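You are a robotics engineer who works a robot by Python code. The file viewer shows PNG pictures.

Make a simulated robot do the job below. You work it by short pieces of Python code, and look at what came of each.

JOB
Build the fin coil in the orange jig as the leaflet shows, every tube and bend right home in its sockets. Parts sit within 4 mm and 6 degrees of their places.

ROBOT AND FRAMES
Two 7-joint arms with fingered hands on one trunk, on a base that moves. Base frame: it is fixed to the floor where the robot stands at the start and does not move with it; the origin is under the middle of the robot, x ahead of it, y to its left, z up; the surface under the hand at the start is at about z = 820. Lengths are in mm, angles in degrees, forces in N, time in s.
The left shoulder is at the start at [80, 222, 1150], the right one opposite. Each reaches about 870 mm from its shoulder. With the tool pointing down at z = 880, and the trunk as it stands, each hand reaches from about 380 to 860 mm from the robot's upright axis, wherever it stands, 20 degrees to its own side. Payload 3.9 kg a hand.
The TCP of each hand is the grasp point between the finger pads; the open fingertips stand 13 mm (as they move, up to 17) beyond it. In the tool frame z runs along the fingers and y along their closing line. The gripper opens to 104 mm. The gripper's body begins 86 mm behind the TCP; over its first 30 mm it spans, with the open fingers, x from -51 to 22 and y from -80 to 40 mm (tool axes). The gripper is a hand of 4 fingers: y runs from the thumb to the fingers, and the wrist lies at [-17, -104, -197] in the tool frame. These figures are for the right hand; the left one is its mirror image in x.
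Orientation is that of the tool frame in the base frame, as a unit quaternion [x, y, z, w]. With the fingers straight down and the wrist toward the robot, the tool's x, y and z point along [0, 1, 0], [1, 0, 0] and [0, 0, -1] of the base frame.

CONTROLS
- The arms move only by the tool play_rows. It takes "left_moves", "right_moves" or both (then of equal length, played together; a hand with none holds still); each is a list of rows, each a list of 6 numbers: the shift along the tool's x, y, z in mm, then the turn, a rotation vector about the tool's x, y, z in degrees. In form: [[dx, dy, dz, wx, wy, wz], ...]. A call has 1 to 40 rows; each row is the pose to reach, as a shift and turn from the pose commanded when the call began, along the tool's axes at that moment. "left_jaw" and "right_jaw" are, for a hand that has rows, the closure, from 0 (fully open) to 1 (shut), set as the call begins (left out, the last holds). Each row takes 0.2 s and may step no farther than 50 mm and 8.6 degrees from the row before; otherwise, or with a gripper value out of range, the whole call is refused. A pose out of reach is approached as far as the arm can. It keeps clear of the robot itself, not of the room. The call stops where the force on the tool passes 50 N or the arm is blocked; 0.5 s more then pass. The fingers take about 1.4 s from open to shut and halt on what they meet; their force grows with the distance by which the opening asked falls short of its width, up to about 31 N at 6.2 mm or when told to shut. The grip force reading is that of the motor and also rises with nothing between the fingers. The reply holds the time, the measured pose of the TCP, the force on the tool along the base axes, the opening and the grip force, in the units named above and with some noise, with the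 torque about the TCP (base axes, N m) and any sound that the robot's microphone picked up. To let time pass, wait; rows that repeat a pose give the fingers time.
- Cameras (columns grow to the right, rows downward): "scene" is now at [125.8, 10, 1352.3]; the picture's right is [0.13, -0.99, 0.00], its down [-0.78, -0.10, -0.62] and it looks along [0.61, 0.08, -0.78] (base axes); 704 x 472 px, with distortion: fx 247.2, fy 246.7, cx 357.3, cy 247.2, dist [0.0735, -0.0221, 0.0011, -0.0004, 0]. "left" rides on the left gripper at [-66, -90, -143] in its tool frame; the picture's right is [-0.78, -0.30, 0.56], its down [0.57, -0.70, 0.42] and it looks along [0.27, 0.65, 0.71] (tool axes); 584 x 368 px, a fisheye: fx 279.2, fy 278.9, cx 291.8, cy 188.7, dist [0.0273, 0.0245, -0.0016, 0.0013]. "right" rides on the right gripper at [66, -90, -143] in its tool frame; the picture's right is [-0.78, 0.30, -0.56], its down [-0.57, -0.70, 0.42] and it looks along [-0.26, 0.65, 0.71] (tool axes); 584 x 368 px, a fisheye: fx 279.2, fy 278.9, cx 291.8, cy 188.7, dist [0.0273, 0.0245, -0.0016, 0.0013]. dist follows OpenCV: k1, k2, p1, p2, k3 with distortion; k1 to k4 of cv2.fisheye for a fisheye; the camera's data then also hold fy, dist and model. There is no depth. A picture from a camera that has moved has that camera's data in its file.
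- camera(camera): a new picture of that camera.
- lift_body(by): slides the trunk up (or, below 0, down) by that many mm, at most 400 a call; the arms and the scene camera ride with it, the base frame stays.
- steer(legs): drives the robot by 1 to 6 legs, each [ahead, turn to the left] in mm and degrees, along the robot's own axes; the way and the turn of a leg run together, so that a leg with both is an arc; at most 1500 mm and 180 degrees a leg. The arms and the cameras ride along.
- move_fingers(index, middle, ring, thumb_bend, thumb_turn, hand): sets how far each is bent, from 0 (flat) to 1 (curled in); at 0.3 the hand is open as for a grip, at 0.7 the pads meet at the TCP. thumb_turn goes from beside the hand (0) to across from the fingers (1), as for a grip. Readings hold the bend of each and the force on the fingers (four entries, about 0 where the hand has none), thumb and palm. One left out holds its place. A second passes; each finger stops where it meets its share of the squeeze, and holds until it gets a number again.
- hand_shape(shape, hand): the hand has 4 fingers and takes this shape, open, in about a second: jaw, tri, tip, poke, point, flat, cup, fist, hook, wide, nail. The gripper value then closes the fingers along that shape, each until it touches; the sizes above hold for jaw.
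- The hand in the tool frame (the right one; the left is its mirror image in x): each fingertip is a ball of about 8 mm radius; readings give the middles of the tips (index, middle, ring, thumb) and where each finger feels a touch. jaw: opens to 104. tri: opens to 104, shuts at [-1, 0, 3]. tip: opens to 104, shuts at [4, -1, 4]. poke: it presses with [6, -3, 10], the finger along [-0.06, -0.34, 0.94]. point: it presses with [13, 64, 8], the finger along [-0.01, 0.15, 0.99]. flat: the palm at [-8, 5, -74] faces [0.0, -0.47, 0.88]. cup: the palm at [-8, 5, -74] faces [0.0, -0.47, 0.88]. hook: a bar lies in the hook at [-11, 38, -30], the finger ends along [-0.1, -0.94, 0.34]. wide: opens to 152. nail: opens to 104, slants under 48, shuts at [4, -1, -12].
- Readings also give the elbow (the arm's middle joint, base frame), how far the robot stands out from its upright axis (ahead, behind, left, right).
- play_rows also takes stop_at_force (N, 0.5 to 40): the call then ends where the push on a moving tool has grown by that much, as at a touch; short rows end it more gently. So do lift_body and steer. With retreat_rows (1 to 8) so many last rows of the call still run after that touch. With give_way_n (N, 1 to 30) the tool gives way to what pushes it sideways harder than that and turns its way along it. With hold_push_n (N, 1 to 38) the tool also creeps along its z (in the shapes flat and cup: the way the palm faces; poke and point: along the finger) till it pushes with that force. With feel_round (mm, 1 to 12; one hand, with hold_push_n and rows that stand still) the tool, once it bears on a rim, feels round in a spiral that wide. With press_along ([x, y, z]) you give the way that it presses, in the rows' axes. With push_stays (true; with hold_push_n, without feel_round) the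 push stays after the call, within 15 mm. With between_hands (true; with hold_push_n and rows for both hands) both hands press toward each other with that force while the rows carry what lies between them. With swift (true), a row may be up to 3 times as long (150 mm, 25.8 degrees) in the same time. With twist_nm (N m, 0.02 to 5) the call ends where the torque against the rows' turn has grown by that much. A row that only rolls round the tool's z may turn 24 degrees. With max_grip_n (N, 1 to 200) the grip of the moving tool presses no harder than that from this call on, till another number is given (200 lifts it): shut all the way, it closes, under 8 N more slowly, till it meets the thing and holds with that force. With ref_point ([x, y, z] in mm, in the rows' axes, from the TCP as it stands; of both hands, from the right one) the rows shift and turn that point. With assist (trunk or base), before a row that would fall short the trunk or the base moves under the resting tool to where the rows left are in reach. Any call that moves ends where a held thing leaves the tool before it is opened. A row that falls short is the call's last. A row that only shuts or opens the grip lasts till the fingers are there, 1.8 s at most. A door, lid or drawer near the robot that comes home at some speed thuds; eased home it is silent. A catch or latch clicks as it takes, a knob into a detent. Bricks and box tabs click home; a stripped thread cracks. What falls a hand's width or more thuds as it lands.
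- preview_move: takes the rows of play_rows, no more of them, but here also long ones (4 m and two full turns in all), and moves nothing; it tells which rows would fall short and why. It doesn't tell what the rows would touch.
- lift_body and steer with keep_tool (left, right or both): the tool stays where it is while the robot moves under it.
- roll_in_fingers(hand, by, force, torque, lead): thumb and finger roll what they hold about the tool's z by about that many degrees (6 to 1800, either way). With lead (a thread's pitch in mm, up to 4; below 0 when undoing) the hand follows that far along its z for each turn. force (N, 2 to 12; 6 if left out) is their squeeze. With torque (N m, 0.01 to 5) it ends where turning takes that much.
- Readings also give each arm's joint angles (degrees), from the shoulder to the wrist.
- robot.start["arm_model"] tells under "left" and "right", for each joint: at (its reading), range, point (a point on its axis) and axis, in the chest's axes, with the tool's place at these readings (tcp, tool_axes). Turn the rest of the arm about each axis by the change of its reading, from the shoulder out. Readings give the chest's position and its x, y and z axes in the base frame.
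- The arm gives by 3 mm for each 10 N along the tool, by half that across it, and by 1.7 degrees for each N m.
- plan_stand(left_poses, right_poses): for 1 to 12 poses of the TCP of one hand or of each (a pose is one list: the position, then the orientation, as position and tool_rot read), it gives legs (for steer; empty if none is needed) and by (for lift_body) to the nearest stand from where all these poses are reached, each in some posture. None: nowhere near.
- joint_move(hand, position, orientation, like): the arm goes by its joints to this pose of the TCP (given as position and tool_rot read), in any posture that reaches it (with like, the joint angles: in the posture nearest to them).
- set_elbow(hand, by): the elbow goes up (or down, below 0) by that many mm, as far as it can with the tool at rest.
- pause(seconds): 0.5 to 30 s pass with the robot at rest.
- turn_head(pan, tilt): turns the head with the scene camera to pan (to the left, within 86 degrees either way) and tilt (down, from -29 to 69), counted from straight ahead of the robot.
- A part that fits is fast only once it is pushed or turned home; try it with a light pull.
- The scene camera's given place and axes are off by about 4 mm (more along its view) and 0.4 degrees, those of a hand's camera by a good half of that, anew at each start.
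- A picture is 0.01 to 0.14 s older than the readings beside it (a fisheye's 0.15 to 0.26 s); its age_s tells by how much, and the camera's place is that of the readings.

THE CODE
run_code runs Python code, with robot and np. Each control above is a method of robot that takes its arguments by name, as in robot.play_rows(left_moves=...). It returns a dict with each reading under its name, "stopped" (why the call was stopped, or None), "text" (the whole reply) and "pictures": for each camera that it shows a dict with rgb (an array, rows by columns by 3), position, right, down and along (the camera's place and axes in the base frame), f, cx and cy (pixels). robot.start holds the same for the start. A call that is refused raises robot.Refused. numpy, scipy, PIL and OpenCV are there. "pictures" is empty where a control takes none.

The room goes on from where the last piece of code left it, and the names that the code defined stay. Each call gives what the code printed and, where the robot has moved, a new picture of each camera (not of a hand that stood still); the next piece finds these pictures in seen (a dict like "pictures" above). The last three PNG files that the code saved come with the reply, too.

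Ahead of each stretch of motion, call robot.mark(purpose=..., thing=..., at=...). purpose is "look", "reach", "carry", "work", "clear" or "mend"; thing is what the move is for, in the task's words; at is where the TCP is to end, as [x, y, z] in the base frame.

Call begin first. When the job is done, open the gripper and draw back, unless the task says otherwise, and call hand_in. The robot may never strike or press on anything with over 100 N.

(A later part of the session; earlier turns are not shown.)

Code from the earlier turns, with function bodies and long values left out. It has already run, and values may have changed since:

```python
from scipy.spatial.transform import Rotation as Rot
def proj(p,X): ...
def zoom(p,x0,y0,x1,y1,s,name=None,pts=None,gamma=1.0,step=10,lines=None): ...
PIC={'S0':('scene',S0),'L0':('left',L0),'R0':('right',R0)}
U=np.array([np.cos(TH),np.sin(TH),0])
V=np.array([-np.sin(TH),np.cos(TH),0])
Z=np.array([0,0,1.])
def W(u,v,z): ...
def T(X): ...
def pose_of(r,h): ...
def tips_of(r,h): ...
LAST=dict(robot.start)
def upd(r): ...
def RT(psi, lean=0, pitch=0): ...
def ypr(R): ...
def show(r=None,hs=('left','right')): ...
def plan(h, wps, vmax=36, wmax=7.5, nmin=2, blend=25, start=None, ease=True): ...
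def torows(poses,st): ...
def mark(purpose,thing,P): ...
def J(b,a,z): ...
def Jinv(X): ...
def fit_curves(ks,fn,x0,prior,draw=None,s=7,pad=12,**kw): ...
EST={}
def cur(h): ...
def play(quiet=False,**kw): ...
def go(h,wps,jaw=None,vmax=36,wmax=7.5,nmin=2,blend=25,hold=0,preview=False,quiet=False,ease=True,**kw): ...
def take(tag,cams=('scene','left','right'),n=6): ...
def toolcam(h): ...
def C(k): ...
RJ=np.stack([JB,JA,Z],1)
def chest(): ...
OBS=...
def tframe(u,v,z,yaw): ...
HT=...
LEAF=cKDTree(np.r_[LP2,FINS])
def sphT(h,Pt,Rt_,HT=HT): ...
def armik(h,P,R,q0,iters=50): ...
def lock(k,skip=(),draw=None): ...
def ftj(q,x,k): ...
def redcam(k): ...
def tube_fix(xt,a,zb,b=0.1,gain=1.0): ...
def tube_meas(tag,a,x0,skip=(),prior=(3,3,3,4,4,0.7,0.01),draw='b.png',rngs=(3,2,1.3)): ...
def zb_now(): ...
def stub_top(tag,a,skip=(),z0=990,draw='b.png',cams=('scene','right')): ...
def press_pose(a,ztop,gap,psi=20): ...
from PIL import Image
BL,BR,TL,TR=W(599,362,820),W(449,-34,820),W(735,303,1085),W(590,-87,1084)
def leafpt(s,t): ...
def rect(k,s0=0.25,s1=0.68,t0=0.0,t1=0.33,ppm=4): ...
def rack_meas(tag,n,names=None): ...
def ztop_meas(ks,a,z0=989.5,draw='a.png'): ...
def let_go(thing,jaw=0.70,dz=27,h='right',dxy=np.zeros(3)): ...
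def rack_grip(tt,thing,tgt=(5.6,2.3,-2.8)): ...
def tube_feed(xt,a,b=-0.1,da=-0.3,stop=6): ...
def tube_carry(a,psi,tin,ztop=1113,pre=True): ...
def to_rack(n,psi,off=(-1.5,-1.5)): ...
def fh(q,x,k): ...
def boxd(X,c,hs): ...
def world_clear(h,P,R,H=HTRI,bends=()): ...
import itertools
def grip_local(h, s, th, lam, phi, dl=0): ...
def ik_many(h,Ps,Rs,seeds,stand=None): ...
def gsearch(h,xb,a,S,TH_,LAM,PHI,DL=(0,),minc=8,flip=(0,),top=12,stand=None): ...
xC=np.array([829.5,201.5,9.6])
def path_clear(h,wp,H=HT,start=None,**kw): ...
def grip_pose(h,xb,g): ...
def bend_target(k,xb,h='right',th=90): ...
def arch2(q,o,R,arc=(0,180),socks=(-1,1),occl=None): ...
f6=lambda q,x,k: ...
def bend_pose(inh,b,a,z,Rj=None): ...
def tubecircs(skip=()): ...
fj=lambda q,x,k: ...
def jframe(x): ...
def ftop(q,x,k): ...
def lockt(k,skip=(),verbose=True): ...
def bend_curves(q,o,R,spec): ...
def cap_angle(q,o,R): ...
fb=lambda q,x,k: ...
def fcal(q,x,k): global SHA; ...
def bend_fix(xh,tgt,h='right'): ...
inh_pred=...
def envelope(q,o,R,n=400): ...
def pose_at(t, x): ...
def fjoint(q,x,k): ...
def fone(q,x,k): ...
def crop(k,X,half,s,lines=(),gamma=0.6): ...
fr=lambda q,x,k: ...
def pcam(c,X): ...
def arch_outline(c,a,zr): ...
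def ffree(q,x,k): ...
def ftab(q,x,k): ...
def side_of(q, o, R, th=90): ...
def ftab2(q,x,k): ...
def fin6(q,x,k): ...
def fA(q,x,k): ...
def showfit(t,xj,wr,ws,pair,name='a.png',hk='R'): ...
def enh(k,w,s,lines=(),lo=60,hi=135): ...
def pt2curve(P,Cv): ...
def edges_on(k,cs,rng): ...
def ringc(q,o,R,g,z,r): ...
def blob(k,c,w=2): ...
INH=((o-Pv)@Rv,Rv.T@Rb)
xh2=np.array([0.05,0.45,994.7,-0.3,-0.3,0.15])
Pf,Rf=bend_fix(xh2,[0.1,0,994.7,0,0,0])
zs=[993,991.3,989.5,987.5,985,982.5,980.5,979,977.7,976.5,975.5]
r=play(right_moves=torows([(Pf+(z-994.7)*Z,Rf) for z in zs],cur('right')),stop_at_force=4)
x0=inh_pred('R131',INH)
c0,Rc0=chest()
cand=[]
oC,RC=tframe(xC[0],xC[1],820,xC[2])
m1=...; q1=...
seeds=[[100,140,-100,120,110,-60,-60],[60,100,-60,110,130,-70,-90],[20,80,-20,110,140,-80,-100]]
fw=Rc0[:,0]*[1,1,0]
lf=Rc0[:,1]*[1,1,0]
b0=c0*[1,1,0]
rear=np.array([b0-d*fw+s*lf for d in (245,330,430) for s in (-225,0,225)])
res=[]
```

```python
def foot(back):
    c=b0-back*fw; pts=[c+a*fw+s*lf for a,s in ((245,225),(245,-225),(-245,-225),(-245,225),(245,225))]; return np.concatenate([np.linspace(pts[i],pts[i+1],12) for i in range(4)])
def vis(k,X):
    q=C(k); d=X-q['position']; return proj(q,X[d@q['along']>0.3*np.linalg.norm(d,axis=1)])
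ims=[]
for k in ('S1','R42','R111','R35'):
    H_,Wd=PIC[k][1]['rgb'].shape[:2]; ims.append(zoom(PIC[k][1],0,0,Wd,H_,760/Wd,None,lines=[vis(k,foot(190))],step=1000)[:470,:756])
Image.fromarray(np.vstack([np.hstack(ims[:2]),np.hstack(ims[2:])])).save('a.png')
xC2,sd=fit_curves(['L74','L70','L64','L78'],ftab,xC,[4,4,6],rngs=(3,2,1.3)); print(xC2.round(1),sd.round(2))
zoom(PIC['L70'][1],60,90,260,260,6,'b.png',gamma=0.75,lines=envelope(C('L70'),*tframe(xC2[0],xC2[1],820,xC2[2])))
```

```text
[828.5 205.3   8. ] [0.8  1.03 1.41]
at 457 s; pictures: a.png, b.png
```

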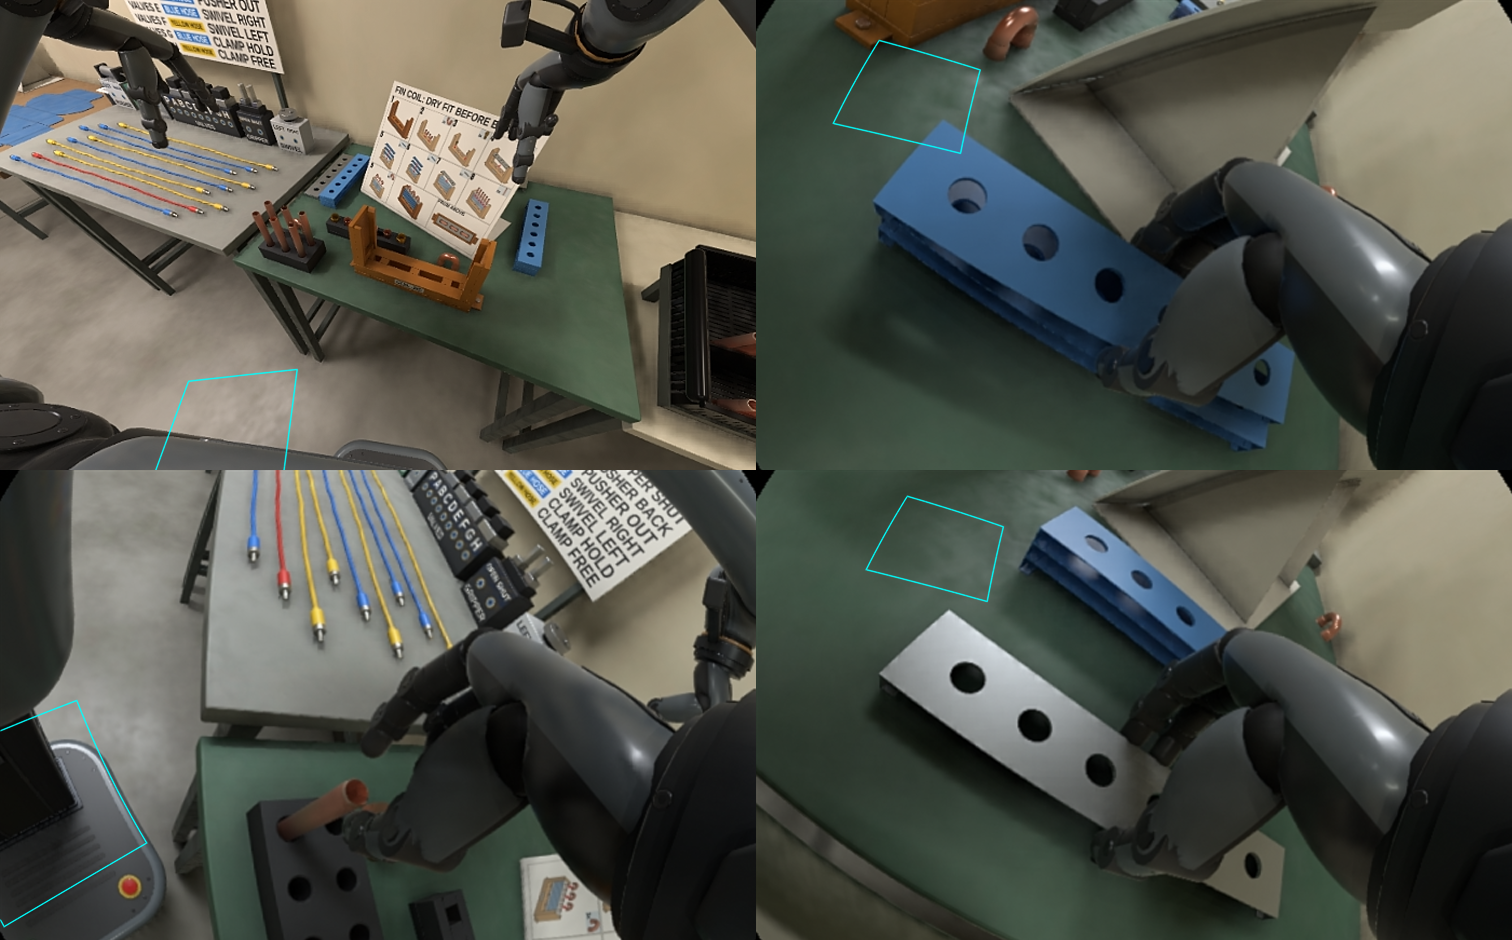

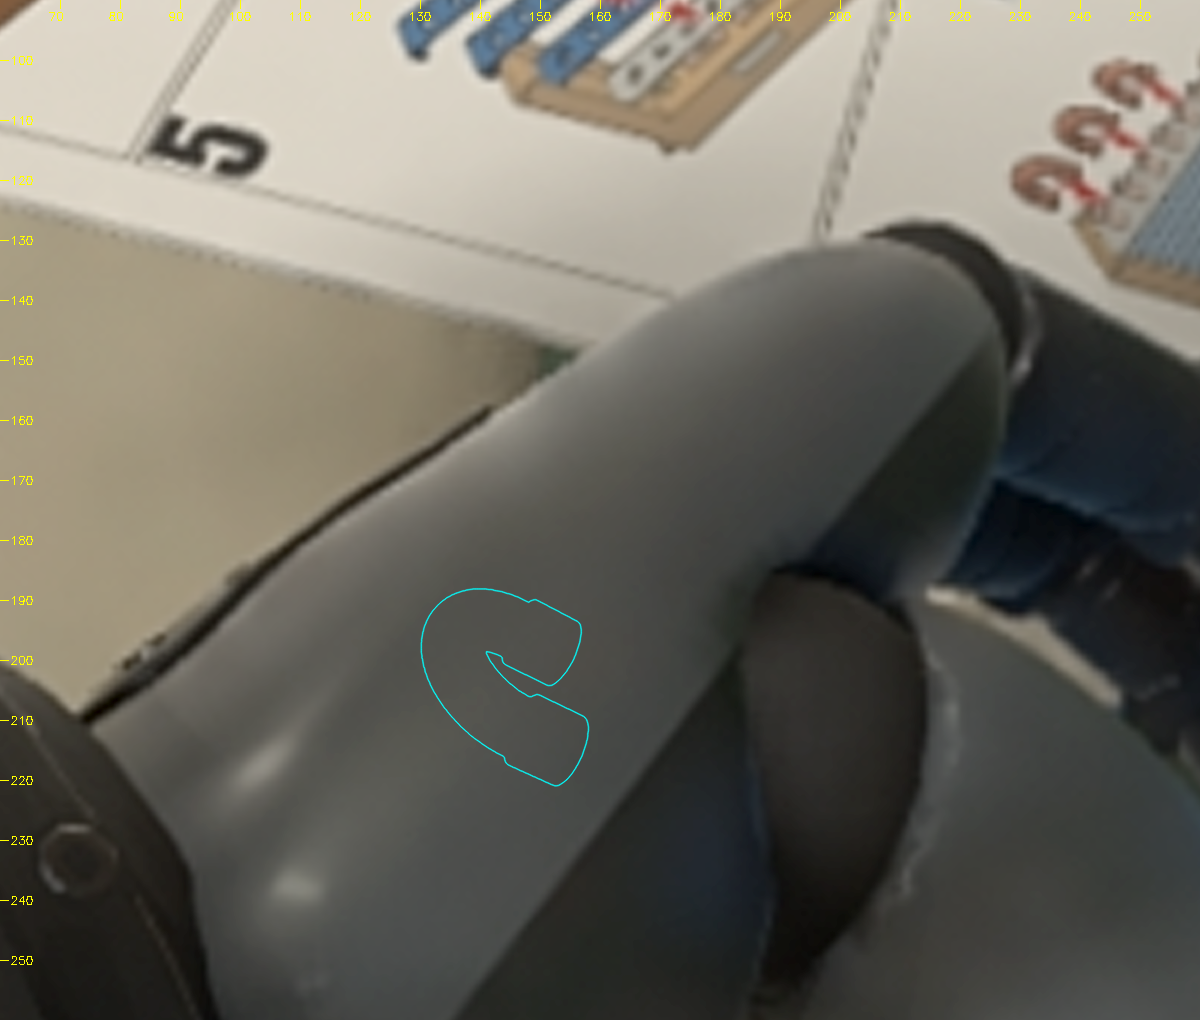

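```python
BACK=190; cB=c0-BACK*fw
def armclear(h,P,R,q0,stand=None):
    m,q,e=ik_many(h,[P],[R],[q0],stand); pts=T(e[0]); X=np.r_[np.linspace(pts[3],pts[5],12)]; rad=np.linspace(58,42,12)
    return q[0],m[0],dict(fleaf=(LEAF.query(X)[0]-rad).min(),fbox=(OBS['box'].query(X)[0]-rad).min(),fwall=(868-X[:,0]-rad).min()),pts
H64=HT.copy(); H64[0,1]+=4; H64[1,1]+=3; H64[17,1]-=5; H64[18,1]-=4
rows=[]
for g in itertools.product((-1,),(80,70,60,50),(25,30,35,40),(-40,-36,-32),(-4,0,4,8)):
    P,R=grip_pose('left',xC,g); c=world_clear('left',P,R,H64); c2=world_clear('left',P+RC@np.array([0,18,32]),R,H64)
    cm=min(c['leaf'],c['wall'],c2['leaf'],c2['wall'])
    if cm<12: continue
    q,m,fc_,pts=armclear('left',P,R,[55,66,-54,39,114,-56,-120]); p,Rl=grip_local('left',*g)
    m2,q2,_=ik_many('left',[J(0,76,990)+RJ@p],[RJ@Rl],[[60,74,-50,115,72,-64,-40]],(cB,Rc0))
    rows.append((round(cm),g,ypr(R).round(),round(c['leaf']),round(c['wall']),round(c['table']),round(m),round(m2[0]),{k:round(v) for k,v in fc_.items()},q.round()))
for r_ in sorted([r_ for r_ in rows if r_[6]>22],key=lambda r:-r[0])[:16]: print(*r_)
```

```text
17 (-1, 50, 30, -40, 4) [-138.   39.   18.] 20 17 11 44 32 {'fleaf': 5, 'fbox': 147, 'fwall': 51} [  45.   68.  -40.   46.  107.  -50. -111.]
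17 (-1, 50, 30, -40, 8) [-134.   37.   15.] 21 17 12 43 33 {'fleaf': 5, 'fbox': 150, 'fwall': 49} [  46.   67.  -41.   45.  107.  -51. -108.]
17 (-1, 50, 35, -40, 8) [-136.   42.   15.] 25 17 12 48 30 {'fleaf': 13, 'fbox': 134, 'fwall': 55} [  40.   69.  -35.   50.  108.  -47. -112.]
17 (-1, 50, 40, -40, 8) [-138.   46.   15.] 26 17 12 51 27 {'fleaf': 22, 'fbox': 120, 'fwall': 59} [  35.   69.  -29.   53.  109.  -45. -117.]
16 (-1, 60, 35, -40, 8) [-145.   42.   22.] 18 16 12 48 31 {'fleaf': 6, 'fbox': 140, 'fwall': 57} [  42.   69.  -38.   50.  107.  -48. -116.]
16 (-1, 50, 30, -40, -4) [-148.   41.   24.] 19 16 10 47 31 {'fleaf': 6, 'fbox': 141, 'fwall': 55} [  42.   69.  -38.   49.  107.  -50. -118.]
16 (-1, 50, 30, -40, 0) [-143.   40.   21.] 19 16 10 46 32 {'fleaf': 6, 'fbox': 144, 'fwall': 53} [  44.   68.  -39.   48.  107.  -50. -115.]
16 (-1, 50, 30, -36, 8) [-134.   36.   12.] 35 16 13 29 34 {'fleaf': 7, 'fbox': 164, 'fwall': 35} [  51.   62.  -35.   31.  106.  -59. -117.]
16 (-1, 50, 35, -40, 0) [-146.   44.   21.] 25 16 11 49 29 {'fleaf': 16, 'fbox': 129, 'fwall': 56} [  38.   69.  -32.   51.  108.  -48. -120.]
16 (-1, 50, 35, -40, 4) [-141.   43.   18.] 25 16 11 48 29 {'fleaf': 15, 'fbox': 132, 'fwall': 56} [  39.   69.  -34.   50.  108.  -48. -116.]
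16 (-1, 50, 35, -36, 8) [-136.   40.   11.] 33 16 13 38 31 {'fleaf': 20, 'fbox': 141, 'fwall': 40} [  44.   64.  -30.   40.  108.  -56. -119.]
16 (-1, 50, 40, -40, 4) [-143.   48.   18.] 24 16 12 51 27 {'fleaf': 24, 'fbox': 118, 'fwall': 59} [  34.   68.  -27.   53.  108.  -46. -121.]
15 (-1, 60, 30, -36, 8) [-142.   36.   17.] 27 15 13 32 35 {'fleaf': 0, 'fbox': 166, 'fwall': 38} [  51.   63.  -38.   34.  105.  -59. -119.]
15 (-1, 60, 35, -40, 4) [-150.   43.   24.] 20 15 11 48 30 {'fleaf': 9, 'fbox': 138, 'fwall': 55} [  41.   68.  -36.   50.  107.  -50. -121.]
15 (-1, 60, 35, -36, 8) [-144.   41.   17.] 30 15 13 39 32 {'fleaf': 13, 'fbox': 146, 'fwall': 42} [  45.   65.  -32.   41.  107.  -56. -122.]
15 (-1, 60, 40, -40, 4) [-153.   47.   25.] 23 15 11 45 28 {'fleaf': 20, 'fbox': 124, 'fwall': 57} [  36.   67.  -27.   51.  106.  -49. -127.]
at 457 s; pictures: none, as the robot has not moved
```

```python
q,m,fc_,pts=armclear('left',*grip_pose('left',xC,(-1,50,35,-36,8)),[55,66,-54,39,114,-56,-120]); SHL=pts[1]; LU=np.linalg.norm(pts[3]-pts[1]); LF_=np.linalg.norm(pts[5]-pts[3]); print(pts.round(),LU,LF_)
def swivel(Wt,angs=(0,30,60,90,120)):
    d=Wt-SHL; D=np.linalg.norm(d); d/=D; x=(LU**2-LF_**2+D*D)/(2*D); rr_=np.sqrt(max(LU**2-x*x,0)); e1=np.array([0,0,1.])-d*d[2]; e1/=np.linalg.norm(e1); e2=np.cross(e1,d); out=[]
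    for a in np.radians(angs):
        E=SHL+x*d+rr_*(np.cos(a)*e1+np.sin(a)*e2); X=np.linspace(E,Wt,14); out.append(int((LEAF.query(X)[0]-np.linspace(58,42,14)).min()))
    return out
rows=[]
for g in itertools.product((-1,),(70,60,50,42),(35,40,45,50),(-40,-36,-32,-28),(-4,2,8)):
    P,R=grip_pose('left',xC,g); c=world_clear('left',P,R,H64); c2=world_clear('left',P+RC@np.array([0,18,32]),R,H64)
    cm=min(c['leaf'],c['wall'],c2['leaf'],c2['wall'])
    if cm<13: continue
    q,m,fc_,pts=armclear('left',P,R,[55,66,-54,39,114,-56,-120]); p,Rl=grip_local('left',*g)
    m2,q2,_=ik_many('left',[J(0,76,990)+RJ@p],[RJ@Rl],[[60,74,-50,115,72,-64,-40]],(cB,Rc0)); sw=swivel(pts[5])
    rows.append((round(cm),g,ypr(R).round(),round(c['leaf']),round(c['wall']),round(c['table']),round(m),round(m2[0]),round(fc_['fleaf']),sw,q.round(),q2[0].round()))
for r_ in sorted([r_ for r_ in rows if r_[6]>24 and r_[7]>22],key=lambda r:-min(r[9][:4]))[:18]: print(*r_)
```

```text
[[ 129.  518. 1151.]
 [ 195.  537. 1157.]
 [ 279.  536. 1135.]
 [ 476.  503. 1090.]
 [ 578.  456. 1075.]
 [ 786.  347. 1026.]
 [ 791.  307.  988.]] 290.7560045748643 352.6404671466299
14 (-1, 42, 50, -32, 2) [-141.   55.    5.] 32 14 13 28 24 53 [47, 51, 54, 54, 53] [  38.   55.    5.   33.   97.  -66. -144.] [ 46.  75. -46. 120.  58. -34. -40.]
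15 (-1, 42, 50, -32, 8) [-132.   52.   -1.] 33 15 15 33 25 54 [46, 51, 54, 55, 53] [  36.   57.    0.   35.  103.  -62. -138.] [ 45.  74. -45. 119.  55. -35. -32.]
14 (-1, 42, 50, -36, -4) [-152.   58.   17.] 28 14 10 28 23 52 [43, 50, 54, 55, 54] [  30.   55.    6.   46.   96.  -60. -144.] [ 47.  74. -48. 121.  51. -36. -40.]
14 (-1, 50, 50, -32, 8) [-140.   53.    5.] 31 14 15 32 25 51 [42, 47, 51, 52, 50] [  37.   57.   -0.   37.  101.  -63. -140.] [ 47.  74. -46. 119.  57. -37. -38.]
15 (-1, 42, 50, -36, 2) [-142.   56.   10.] 27 15 12 34 24 52 [42, 49, 52, 54, 52] [  29.   58.    0.   47.  102.  -57. -138.] [ 46.  73. -47. 120.  49. -37. -33.]
16 (-1, 42, 50, -36, 8) [-133.   54.    3.] 28 16 14 41 24 51 [40, 47, 51, 52, 50] [  29.   60.   -5.   47.  106.  -53. -131.] [ 46.  73. -47. 120.  47. -39. -26.]
14 (-1, 50, 50, -36, 2) [-151.   56.   16.] 28 14 12 31 24 48 [39, 46, 49, 51, 49] [  31.   57.    1.   45.   99.  -59. -141.] [ 48.  74. -48. 120.  53. -38. -40.]
13 (-1, 42, 45, -32, -4) [-149.   52.   12.] 32 13 11 28 26 46 [39, 43, 45, 46, 45] [  41.   56.   -1.   32.   96.  -66. -144.] [ 50.  74. -47. 118.  65. -39. -47.]
14 (-1, 42, 45, -32, 2) [-140.   50.    6.] 32 14 13 30 26 46 [39, 43, 45, 46, 45] [  41.   58.   -5.   32.  101.  -64. -139.] [ 49.  73. -46. 118.  63. -40. -40.]
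15 (-1, 42, 45, -32, 8) [-132.   48.    0.] 34 15 15 30 26 46 [39, 43, 45, 46, 45] [  41.   59.   -9.   32.  105.  -62. -133.] [ 49.  73. -46. 118.  61. -40. -33.]
15 (-1, 50, 50, -36, 8) [-141.   54.   10.] 27 15 14 38 24 48 [37, 43, 47, 48, 46] [  30.   60.   -5.   48.  104.  -54. -134.] [ 48.  73. -48. 120.  50. -40. -32.]
15 (-1, 42, 50, -40, -4) [-153.   59.   22.] 23 15 10 33 23 49 [37, 44, 49, 51, 48] [  24.   57.    1.   54.   99.  -52. -139.] [ 47.  73. -49. 121.  42. -39. -34.]
13 (-1, 50, 45, -32, 2) [-147.   50.   11.] 32 13 13 29 27 42 [36, 39, 41, 41, 40] [  42.   57.   -5.   31.   98.  -66. -142.] [ 51.  73. -47. 117.  66. -41. -46.]
15 (-1, 50, 50, -40, -4) [-163.   58.   29.] 25 15 10 28 23 47 [36, 43, 47, 49, 47] [  26.   56.    3.   52.   95.  -56. -144.] [ 49.  74. -50. 121.  49. -40. -43.]
15 (-1, 42, 45, -36, -4) [-149.   53.   16.] 27 15 10 35 25 46 [36, 41, 45, 46, 45] [  31.   60.   -6.   46.  102.  -57. -137.] [ 50.  73. -49. 119.  56. -41. -40.]
14 (-1, 50, 45, -32, 8) [-138.   49.    6.] 32 14 15 32 27 42 [35, 39, 42, 43, 41] [  40.   59.  -10.   34.  104.  -62. -135.] [ 51.  73. -47. 117.  63. -42. -38.]
15 (-1, 42, 45, -36, 2) [-140.   51.   10.] 28 15 12 40 25 45 [35, 40, 44, 45, 44] [  32.   61.  -10.   46.  106.  -55. -132.] [ 50.  72. -48. 119.  55. -42. -34.]
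16 (-1, 42, 45, -36, 8) [-132.   49.    4.] 30 16 14 44 25 44 [34, 39, 43, 44, 43] [  33.   63.  -13.   46.  108.  -53. -126.] [ 50.  72. -48. 119.  53. -43. -27.]
at 457 s; pictures: none, as the robot has not moved
```

```python
gC=(-1,52,44,-34,7); PgC,RgC=grip_pose('left',xC,gC); print(T(PgC),ypr(RgC),world_clear('left',PgC,RgC,H64))
pL,RL_=grip_local('left',*gC); Ppl,Rpl=J(0,76,978)+RJ@pL,RJ@RL_; print(T(Ppl),ypr(Rpl),world_clear('left',Ppl,Rpl,H64))
XL,rL=sphT('left',T(Ppl),np.stack([U,V,Z],1).T@Rpl)
qt=toolcam('right'); print(T(-BACK*fw+W(0,0,0))-T(W(0,0,0)))
out=[]
for u,v,z,psi,lean,pit in itertools.product((170,200,230),(0,30,60,90),(1000,1030,1060),(-15,0,15,30),(0,15),(0,-10,-20)):
    P=W(u,v,z); R=RT(psi,lean,pit); X=np.array([J(0,76+s,zz) for s in (-30,30) for zz in (975,1040)]); uv=proj(qt,(X-P)@R)
    if not ((uv[:,0]<262)|(uv[:,1]<112)).all() or uv.min()<25: continue
    cam=P+R@qt['position']; d=Jinv(cam)-[0,76,995]; XR,rR=sphT('right',T(P),np.stack([U,V,Z],1).T@R)
    hh=(np.linalg.norm(XL[:,None]-XR[None],axis=2)-rL[:,None]-rR[None]).min(); cj=world_clear('right',P,R,HT)['jig']
    if hh>70 and cj>45: out.append((np.linalg.norm(d),u,v,z,psi,lean,pit,d.round(),uv.mean(0).round(),round(hh),round(cj)))
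out.sort(key=lambda r:r[0])
for o_ in out[:14]:
    q,e,m,_=armik('right',W(*o_[1:4])+BACK*fw,RT(*o_[4:7]),LAST['right_joint angles']); print(round(o_[0]),*o_[1:],round(e),round(m))
```

```text
[826.29 212.1  853.41] [-141.62   48.7    10.42] {'jig': np.float64(373.07837663109814), 'leaf': np.float64(29.626073862646777), 'table': np.float64(14.06250192236405), 'wall': np.float64(14.353533696918475), 'rack': np.float64(308.0884041902974), 'box': np.float64(164.49613295717168)}
[ 333.1   173.06 1011.41] [-151.49   48.7    10.42] {'jig': np.float64(8.764143083043741), 'leaf': np.float64(230.3630881960207), 'table': np.float64(172.06250192236405), 'wall': np.float64(501.8542896249953), 'rack': np.float64(157.05371564571263), 'box': np.float64(418.9982479879896)}
[-89.59 167.56   0.  ]
242 230 60 1000 -15 0 -20 [-216.   -4.  109.] [183.  88.] 94 46 0 55
249 230 60 1030 -15 0 0 [-174.  -15.  178.] [183.  90.] 91 60 0 58
251 230 90 1000 -15 15 -10 [-206.  -13.  143.] [209. 116.] 74 45 0 63
253 230 30 1030 -15 0 0 [-174.  -45.  178.] [150.  75.] 120 60 0 54
254 230 60 1030 -15 0 -10 [-197.   -9.  160.] [175. 103.] 92 63 0 63
255 230 90 1000 -15 15 -20 [-224.   -2.  122.] [200. 129.] 75 47 0 54
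256 230 60 1000 0 0 -10 [-218.  -37.  130.] [228.  81.] 88 45 0 60
257 230 30 1030 -15 0 -10 [-197.  -39.  160.] [144.  87.] 120 62 0 62
257 230 60 1030 -15 0 -20 [-216.   -4.  139.] [167. 116.] 93 65 0 55
257 230 60 1000 -15 15 -20 [-224.  -32.  122.] [168. 120.] 101 47 0 62
259 230 30 1030 -15 0 -20 [-216.  -34.  139.] [137. 100.] 121 65 0 62
262 230 30 1000 -15 15 -20 [-223.  -62.  122.] [136. 112.] 129 47 0 63
262 200 90 1000 -15 0 -10 [-227.   21.  130.] [228.  77.] 82 72 0 49
263 230 60 1000 0 15 0 [-194.  -76.  160.] [225.  88.] 94 45 0 25
at 457 s; pictures: none, as the robot has not moved
```

```python
EST.pop('right',None); P0,R0=cur('right'); Pw,Rw=W(226,52,1036),RT(-15,0,-12)
poses,st=plan('right',[(P0+34*Z,R0),(Pw+12*Z+25*U,Rw),(Pw,Rw)],vmax=26,blend=10)
poses=[(P0,R0),(P0+0.5*Z,R0)]+poses+[poses[-1]]*2
print([tuple(int(v) for v in T(p)) for p,_ in poses]); rows=torows(poses,st)
tx=robot.preview_move(right_moves=rows)['text']; print(tx.split('\n')[0])
if 'every row' in tx:
    mark('clear','second top bend',Pw); r=play(right_moves=rows,right_jaw=0.68)
    take(132,('scene','right'),n=16); lockt('R132',(-57,-95,19,-19)); lockt('S132',(-57,-95,19,-19))
    ffull=lambda q,x,k:bend_curves(q,*jframe(x),[('arch',0,0,180),('arch',1,0,180)]+[('sock',g,s,1,10) for g in (1,-1) for s in (0,1)]+[('ring',g,0,9.7,-65,65) for g in (1,-1)])
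    for a,nm in ((0,'a.png'),(-76,'b.png')):
        xx,sd=fit_curves(['R132'],ffull,[0.1,a,977.8,0,0,0],[0.4,0.5,3,1,2,3],rngs=(2.5,1.5,1.0),draw=nm,s=7); print(xx.round(2),sd.round(2))
```

```text
[(332, 82, 1016), (332, 82, 1017), (332, 82, 1029), (326, 80, 1049), (302, 71, 1049), (277, 61, 1048), (252, 53, 1047), (234, 52, 1040), (226, 52, 1036), (226, 52, 1036), (226, 52, 1036)]
every row is in reach
t 460.6 stopped None
right T [ 226.5   52.9 1035.1] ypr [-15.    0.4 -12.4] F(T) [-0.   0.8 -0.3] M [-0.02  0.01  0.  ] w 33.6 grip 0.1 tip
   tips [[9.3, 24.2, 4.1], [-11.1, -4.3, -46.0], [-28.9, -7.0, -53.8], [0.3, -25.6, 3.4]] ff [0.0, 0.1, 0.0, 0.0, 0.0, 0.0] bend [0.58, 0.93, 0.95, 0.57, 1.0]
   q [80.2, 67.1, -73.2, 129.7, 59.7, -45.2, 48.6] elbow [-270.   45. 1201.]
    ['left_mean force: [-0.03, 0.0, -0.42]', 'right_mean force: [0.02, 0.27, -0.25]', "right joints allow a turn about the tool's z of: [130.0, -210.0]"]
R132 ex [-1.15  0.57  0.1  -0.04 -0.05 -0.01] inl 82 / 103 med 0.15
S132 ex [-0.02  0.95 -0.04 -0.08  0.01  0.01] inl 61 / 70 med 0.23
[  0.08  -0.38 978.15   0.73  -0.12   0.26] [0.38 0.31 0.64 0.87 1.55 1.53]
[  0.04 -76.17 978.37   0.37   0.01  -1.38] [0.37 0.36 1.05 0.84 1.78 2.31]
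at 461 s; pictures: scene, right, a.png, b.png
```

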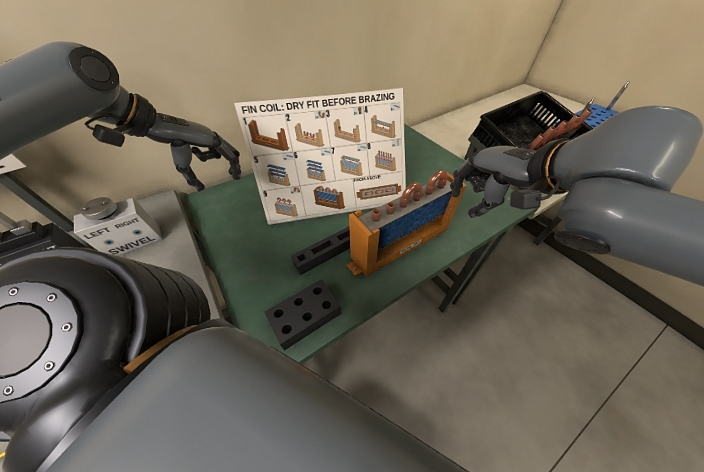

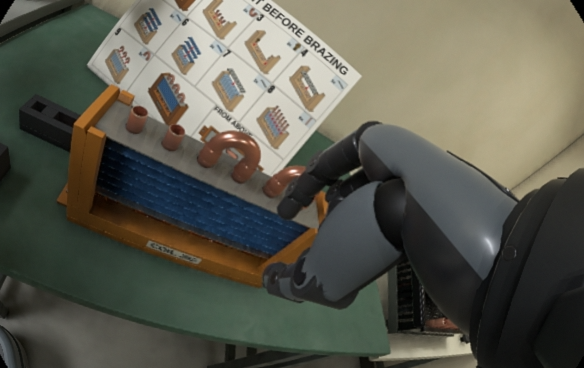

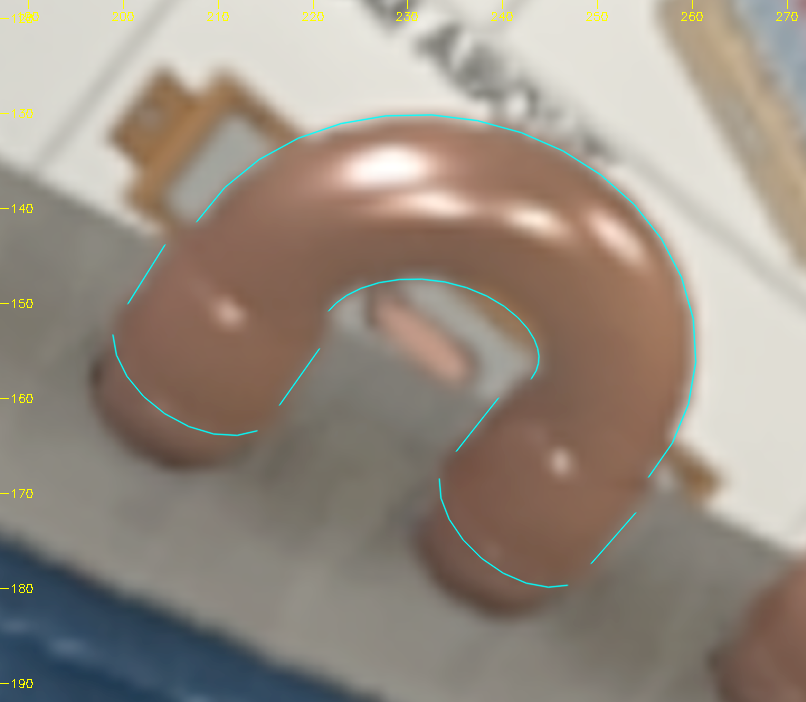

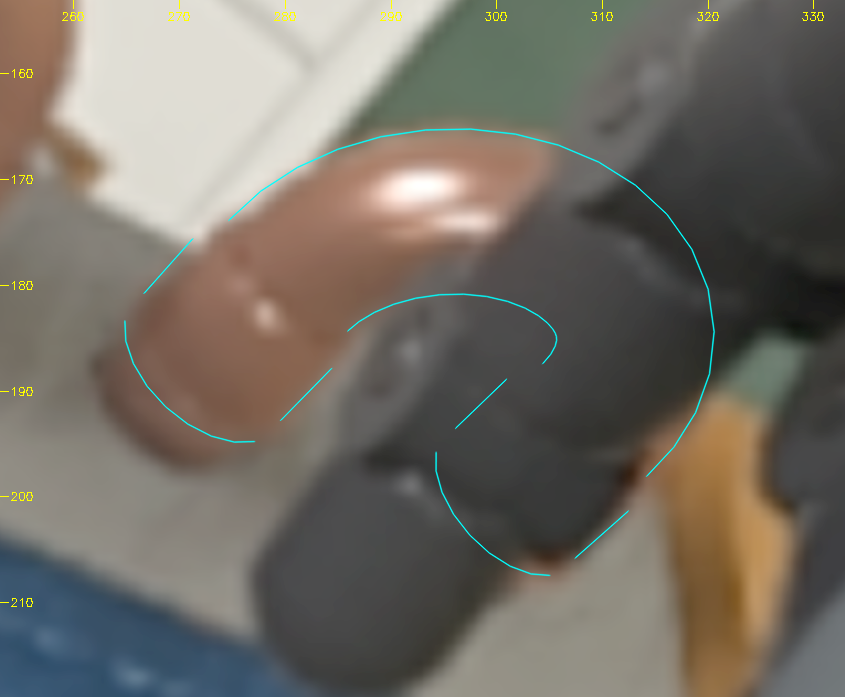

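```python
B_=OBS['box'].data; print(B_.min(0),B_.max(0)); print(LEAF.data.min(0),LEAF.data.max(0))
def slerpR(R0,R1,t): return R0@Rot.from_rotvec(t*Rot.from_matrix(R0.T@R1).as_rotvec()).as_matrix()
P0,R0=cur('left'); Phov=PgC+RC@np.array([-2,26,38])
wp=[(W(735,400,985),slerpR(R0,RgC,0.62)),(W(806,315,925),RgC),(Phov,RgC)]
def full_clear(h,wp,H,stand=None,q0=None,start=None,**kw):
    poses,st=plan(h,wp,start=start,**kw); q=LAST[h+'_joint angles'] if q0 is None else q0
    for P,R in poses:
        c=world_clear(h,P,R,H); q,m,f_,pts=armclear(h,P,R,q,stand); c.update(f_)
        print(T(P).round(),'wrist',pts[5].round(),'elb',pts[3].round(),round(m),{k:round(v) for k,v in c.items() if v<70})
    return poses,st
poses,st=full_clear('left',wp,H64,vmax=30,blend=30)
print(robot.preview_move(left_moves=torows(plan('left',wp+[(PgC,RgC)],vmax=30,blend=30)[0],st))['text'])
```

```text
[670. 596. 848.] [ 830. 1000. 1400.]
[449.26 -87.83 822.  ] [ 736.96  362.   1085.  ]
[ 601.  418. 1008.] wrist [ 605.  525. 1204.] elb [ 348.  758. 1265.] 7 {}
[ 625.  415. 1004.] wrist [ 620.  526. 1198.] elb [ 359.  753. 1257.] 10 {}
[ 649.  412. 1000.] wrist [ 637.  527. 1191.] elb [ 370.  749. 1248.] 12 {'leaf': 67}
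[672. 409. 996.] wrist [ 654.  528. 1183.] elb [ 380.  743. 1239.] 14 {'leaf': 56}
[696. 405. 992.] wrist [ 672.  530. 1175.] elb [ 391.  735. 1231.] 16 {'leaf': 48, 'box': 65}
[719. 401. 987.] wrist [ 690.  532. 1166.] elb [ 402.  725. 1227.] 19 {'leaf': 45, 'box': 51}
[739. 391. 979.] wrist [ 706.  527. 1153.] elb [ 416.  709. 1229.] 23 {'leaf': 41, 'box': 45}
[757. 374. 967.] wrist [ 721.  516. 1136.] elb [ 431.  685. 1237.] 17 {'leaf': 35, 'box': 50}
[773. 355. 953.] wrist [ 735.  502. 1117.] elb [ 447.  652. 1247.] 2 {'leaf': 27, 'box': 60}
[789. 336. 940.] wrist [ 750.  488. 1098.] elb [ 450.  673. 1109.] 48 {'leaf': 28, 'wall': 53}
[802. 315. 927.] wrist [ 762.  471. 1081.] elb [ 453.  640. 1065.] 52 {'leaf': 35, 'wall': 39, 'fwall': 64}
[810. 291. 915.] wrist [ 771.  449. 1068.] elb [ 457.  609. 1048.] 49 {'leaf': 39, 'wall': 31, 'fwall': 55}
[815. 266. 904.] wrist [ 776.  424. 1056.] elb [ 460.  580. 1042.] 49 {'leaf': 51, 'table': 64, 'wall': 26, 'fwall': 50}
[818. 246. 895.] wrist [ 779.  404. 1048.] elb [ 461.  558. 1041.] 49 {'leaf': 48, 'table': 56, 'wall': 22, 'fleaf': 69, 'fwall': 47}
[820. 237. 891.] wrist [ 781.  395. 1044.] elb [ 462.  547. 1041.] 49 {'leaf': 43, 'table': 52, 'wall': 21, 'fleaf': 61, 'fwall': 45}
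every row is in reach
left fingertips at the last pose, as now bent (base frame): [[821.0, -32.0, 838.0], [826.0, -45.0, 854.0], [841.0, 0.0, 911.0], [885.0, -2.0, 856.0]]
at 461 s; pictures: scene
```

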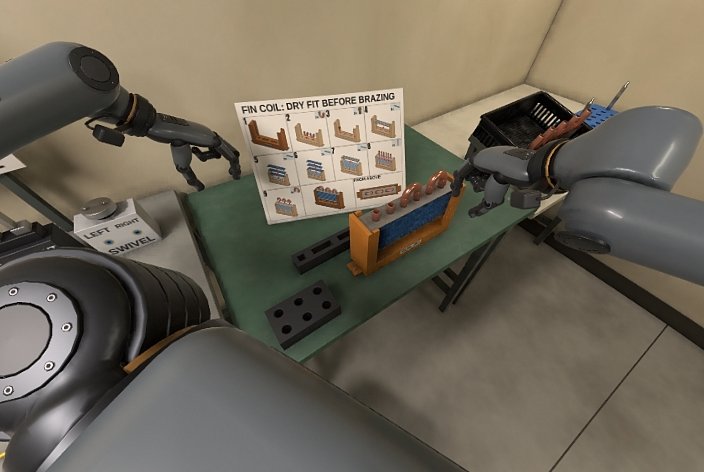

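```python
wp=[(W(745,402,982),slerpR(R0,RgC,0.62)),(W(809,322,925),RgC),(Phov,RgC)]
poses,st=plan('left',wp,vmax=28,blend=30); print([min(round(v) for v in world_clear('left',P,R,H64).values()) for P,R in poses])
mark('reach','third top bend',PgC)
r=upd(robot.hand_shape(shape='tip',hand='left'))
r=go('left',wp,vmax=28,blend=30,hold=3,jaw=0.65)
take(133,('scene','left'),n=10)
zoom(PIC['L133'][1],0,0,584,368,2.4,'a.png',gamma=0.7,step=50,lines=envelope(C('L133'),*tframe(xC[0],xC[1],820,xC[2]))+[proj(C('L133'),np.array([W(u_,v_,820) for v_ in np.linspace(-100,300,20)])) for u_ in (860,)])
```

```text
[99, 81, 65, 54, 48, 43, 40, 40, 34, 37, 33, 28, 24, 22, 21]
t 464.1 stopped None
left T [779.8 359.2 950.2] ypr [-128.    40.9    3.3] F(T) [-0.4 -0.2 -0.2] M [ 0.02 -0.03 -0.03] w 36.6 grip 0.0 tip
   tips [[-8.2, 25.2, 3.8], [11.2, -3.9, -45.8], [29.6, -6.5, -54.2], [0.0, -27.2, 2.9]] ff [0.0, 0.1, 0.0, 0.0, 0.0, 0.0] bend [0.57, 0.93, 0.95, 0.56, 1.0]
   q [108.7, 109.0, -132.6, 74.2, 164.6, -45.8, -131.5] elbow [ 450.  645. 1250.]
    ['left hand out of reach, approached as far as the arm can: row 9 (row 9: joint 5 at its end (1 is at the shoulder); short by 7.0 mm and 2.0 degrees)', "left joints allow a turn about the tool's z of: [140.0, 0.0]"]
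at 464 s; pictures: scene, left, a.png
```

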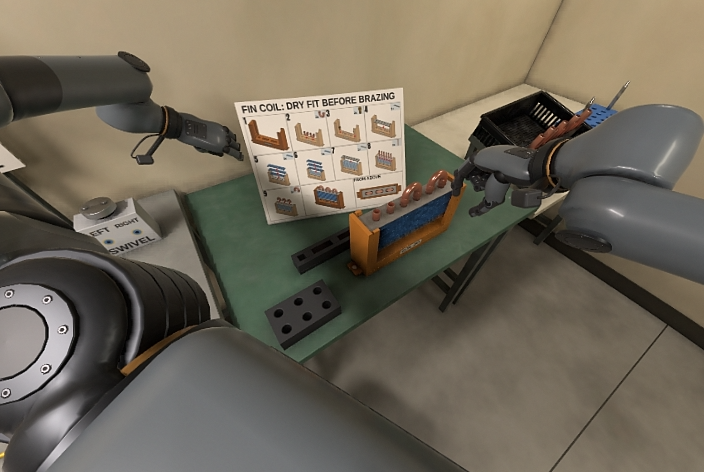

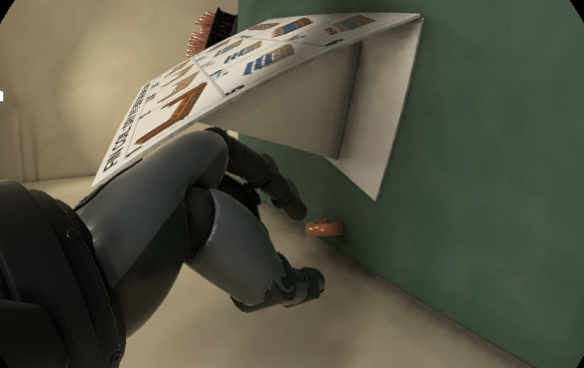

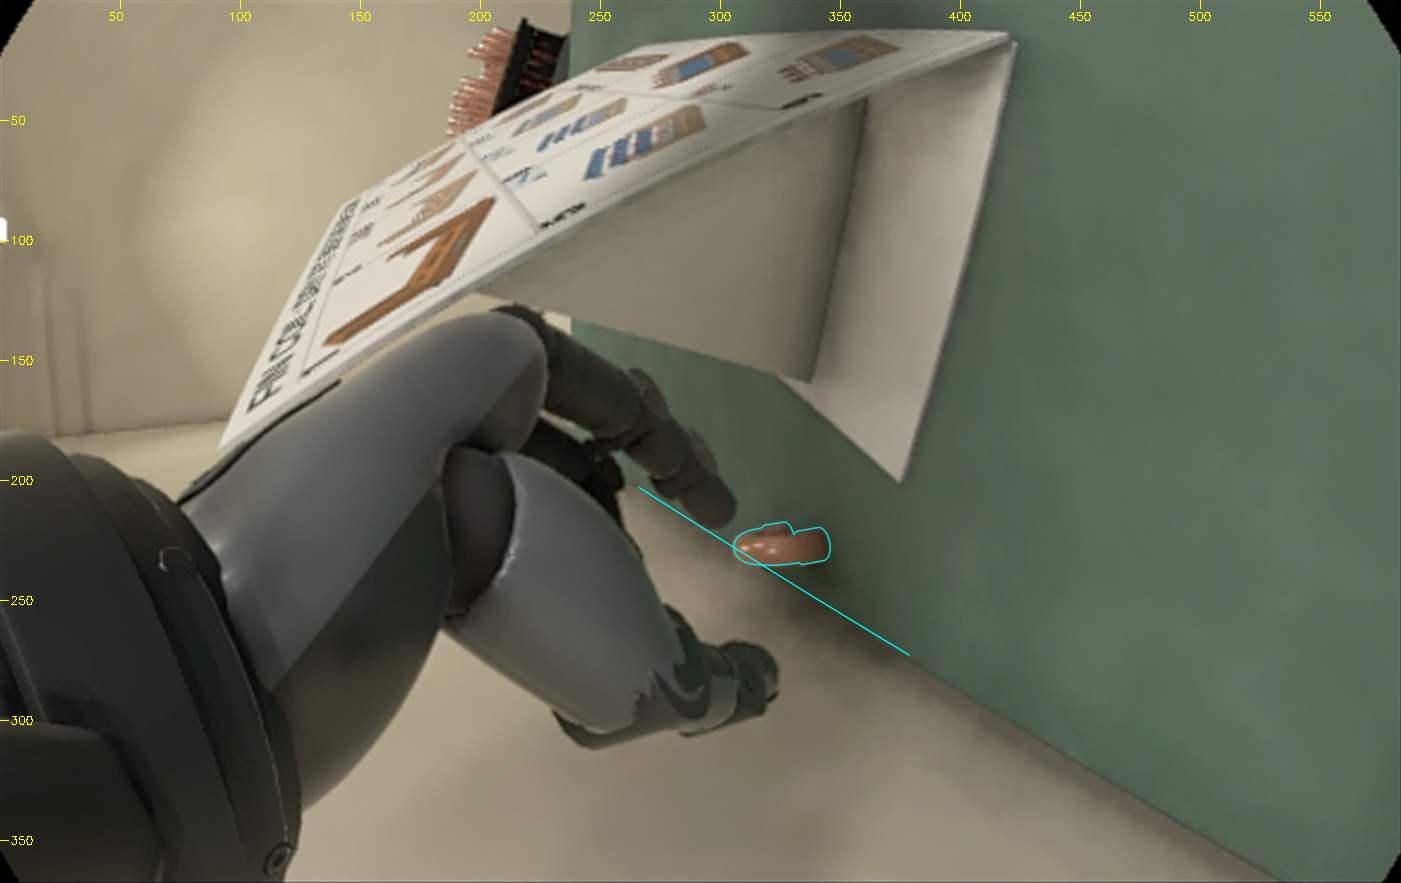

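```python
EST.pop('left',None); P0,R0=cur('left')
wp=[(W(809,315,922),RgC),(Phov,RgC)]
poses,st=plan('left',wp+[(PgC,RgC)],vmax=24,blend=20); print(robot.preview_move(left_moves=torows(poses,st))['text'].split('\n')[0])
q,m,f_,pts=armclear('left',P0,R0,LAST['left_joint angles']); print(q.round(),pts.round()[[3,5]])
xb,sd=fit_curves(['L133'],ftab,xC,[3,3,3],rngs=(3,2,1.3)); print(xb.round(1),sd.round(2))
Ld=LEAF.data[::7]; uv=proj(C('L133'),np.array([W(*p) for p in Ld]))
zoom(PIC['L133'][1],60,0,460,260,3.4,'a.png',gamma=0.7,step=50,pts=uv[(uv[:,0]>0)&(uv[:,0]<584)&(uv[:,1]>0)&(uv[:,1]<368)][::1] if False else None,lines=[proj(C('L133'),np.linspace(A,B,10)) for A,B in ((BL,TL),(BL,BR),(TL,TR),(W(737,212,820),BL))])
```

```text
left hand would fall short: row 1, 2, 3 (row 1: joint 5 at its end (1 is at the shoulder); short by 10.0 mm and 2.0 degrees; another posture of the arm reaches the last pose; with assist the robot looks for a place from which the rows are in reach)
[  84.  109. -107.   75.  164.  -46. -131.] [[ 451.  649. 1243.]
 [ 743.  506. 1114.]]
[830.5 199.5   8.7] [0.35 0.75 0.88]
at 464 s; pictures: scene, a.png
```

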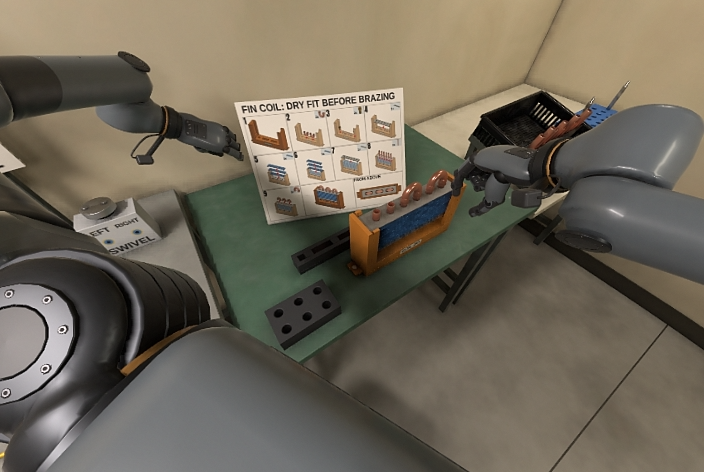

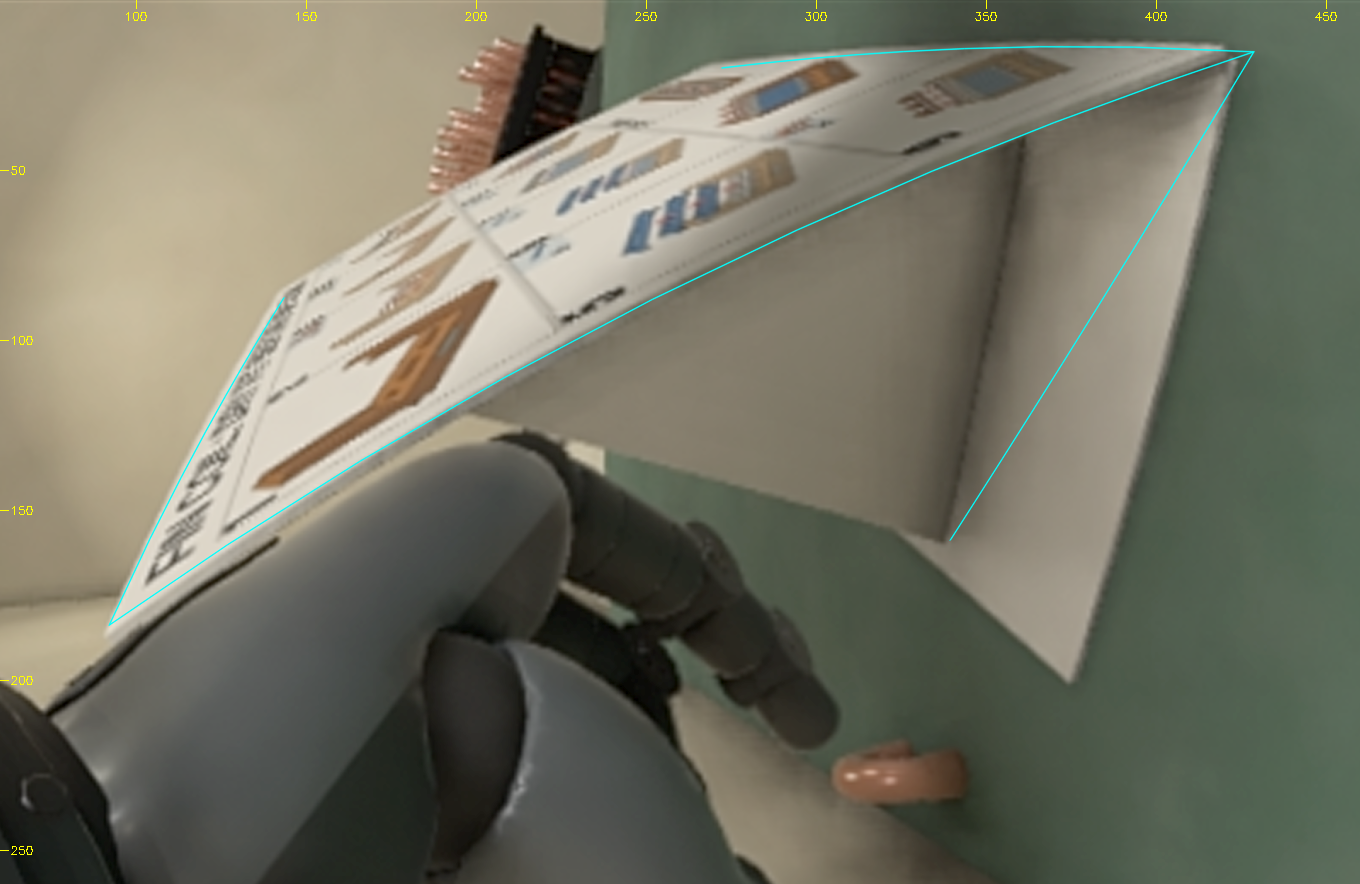

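```python
xC=np.array([830.2,200.3,9.0]); PgC,RgC=grip_pose('left',xC,gC); Phov=PgC+RC@np.array([-2,26,38])
mark('reach','third top bend',PgC)
r=upd(robot.set_elbow(hand='left',by=-110)); EST.pop('left',None); show(r,('left',))
wp=[(W(809,315,922),RgC),(Phov,RgC)]
poses,st=plan('left',wp+[(PgC,RgC)],vmax=24,blend=20); tx=robot.preview_move(left_moves=torows(poses,st))['text'].split('\n')[0]; print(tx)
poses,st=plan('left',wp,vmax=24,blend=20); tx2=robot.preview_move(left_moves=torows(poses,st))['text'].split('\n')[0]; print(tx2,[min(round(v) for v in world_clear('left',P,R,H64).values()) for P,R in poses])
if 'every row' in tx and 'every row' in tx2:
    r=go('left',wp,vmax=24,blend=20,hold=3)
    take(134,('scene','left'),n=10)
    zoom(PIC['L134'][1],220,150,400,290,7,'a.png',gamma=0.7,lines=envelope(C('L134'),*tframe(xC[0],xC[1],820,xC[2])))
```

```text
t 464.6 stopped None
left T [779.6 359.4 950. ] ypr [-128.    40.8    3.5] F(T) [-0.7  0.1 -0.3] M [ 0.01 -0.04  0.  ] w 36.6 grip 0.0 tip
   tips [[-8.2, 25.2, 3.8], [11.2, -3.9, -45.8], [29.6, -6.5, -54.2], [0.0, -27.2, 2.9]] ff [0.1, 0.0, 0.0, 0.0, 0.1, 0.1] bend [0.57, 0.93, 0.95, 0.56, 1.0]
   q [108.8, 109.0, -132.6, 74.3, 164.5, -45.8, -131.5] elbow [ 450.  645. 1250.]
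    ['left hand out of reach, approached as far as the arm can: row 1']
left hand would fall short: row 1, 2, 3 (row 1: joint 5 at its end (1 is at the shoulder); short by 10.0 mm and 2.0 degrees; another posture of the arm reaches the last pose; with assist the robot looks for a place from which the rows are in reach)
left hand would fall short: row 1, 2, 3 (row 1: joint 5 at its end (1 is at the shoulder); short by 10.0 mm and 2.0 degrees; another posture of the arm reaches the last pose; with assist the robot looks for a place from which the rows are in reach) [33, 35, 35, 29, 26, 23, 21, 20]
at 465 s; pictures: scene
```

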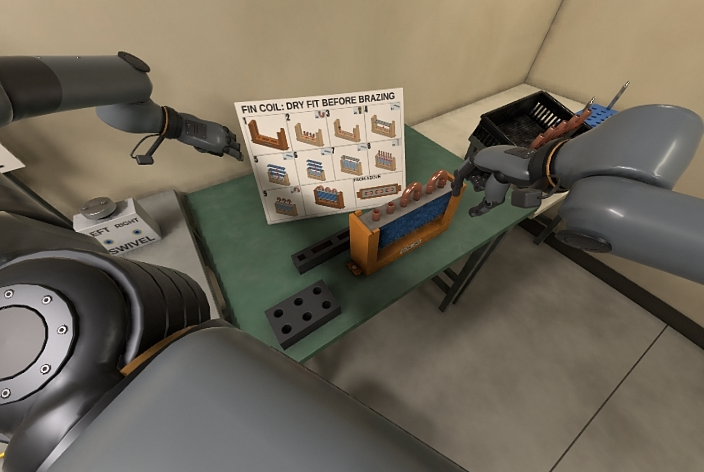

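```python
import re
def cmd_pose(h):
    def ft(row):
        tx=robot.preview_move(**{h+'_moves':[row]})['text']; return np.array(eval(re.search(r'\(base frame\): (\[\[.*?\]\])',tx).group(1))),tx
    F,tx=ft([0.]*6); return F,tx
F,tx=cmd_pose('left'); print(tx); print(tips_of(LAST,'left').round(1))
P0,R0=cur('left')
for t1,vm in ((-0.15,24),(0,24),(0.2,24),(0.4,24),(0,16),(0.4,16)):
    wp=[(W(802,325,928),slerpR(R0,RgC,t1)),(W(814,280,908),slerpR(R0,RgC,0.5+t1/2)),(Phov,RgC)]
    poses,st=plan('left',wp+[(PgC,RgC)],vmax=vm,blend=15); tx=robot.preview_move(left_moves=torows(poses,st))['text'].split('\n')[0]
    print(t1,vm,tx[:130],[min(round(v) for v in world_clear('left',P,R,H64).values()) for P,R in poses])
```

```text
every row is in reach
left fingertips at the last pose, as now bent (base frame): [[825.0, 124.0, 942.0], [834.0, 154.0, 994.0], [842.0, 149.0, 1012.0], [869.0, 152.0, 951.0]]
[[ 825.8  123.9  940.6]
 [ 835.6  154.5  992.1]
 [ 842.2  149.1 1010.6]
 [ 870.   152.1  949. ]]
-0.15 24 every row is in reach [33, 36, 37, 33, 28, 24, 20, 17, 14, 13]
0 24 every row is in reach [33, 36, 37, 33, 28, 24, 20, 17, 14, 13]
0.2 24 every row is in reach [33, 35, 38, 33, 27, 23, 20, 17, 14, 13]
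0.4 24 every row is in reach [33, 35, 38, 32, 27, 23, 20, 17, 14, 13]
0 16 every row is in reach [33, 33, 37, 37, 36, 32, 28, 25, 22, 20, 18, 16, 14, 13]
0.4 16 left hand would fall short: row 1, 2 (row 1: joint 5 at its end (1 is at the shoulder); short by 6.0 mm and 1.0 degrees; another p [33, 33, 37, 38, 35, 31, 27, 25, 22, 20, 18, 16, 14, 13]
at 465 s; pictures: scene
```

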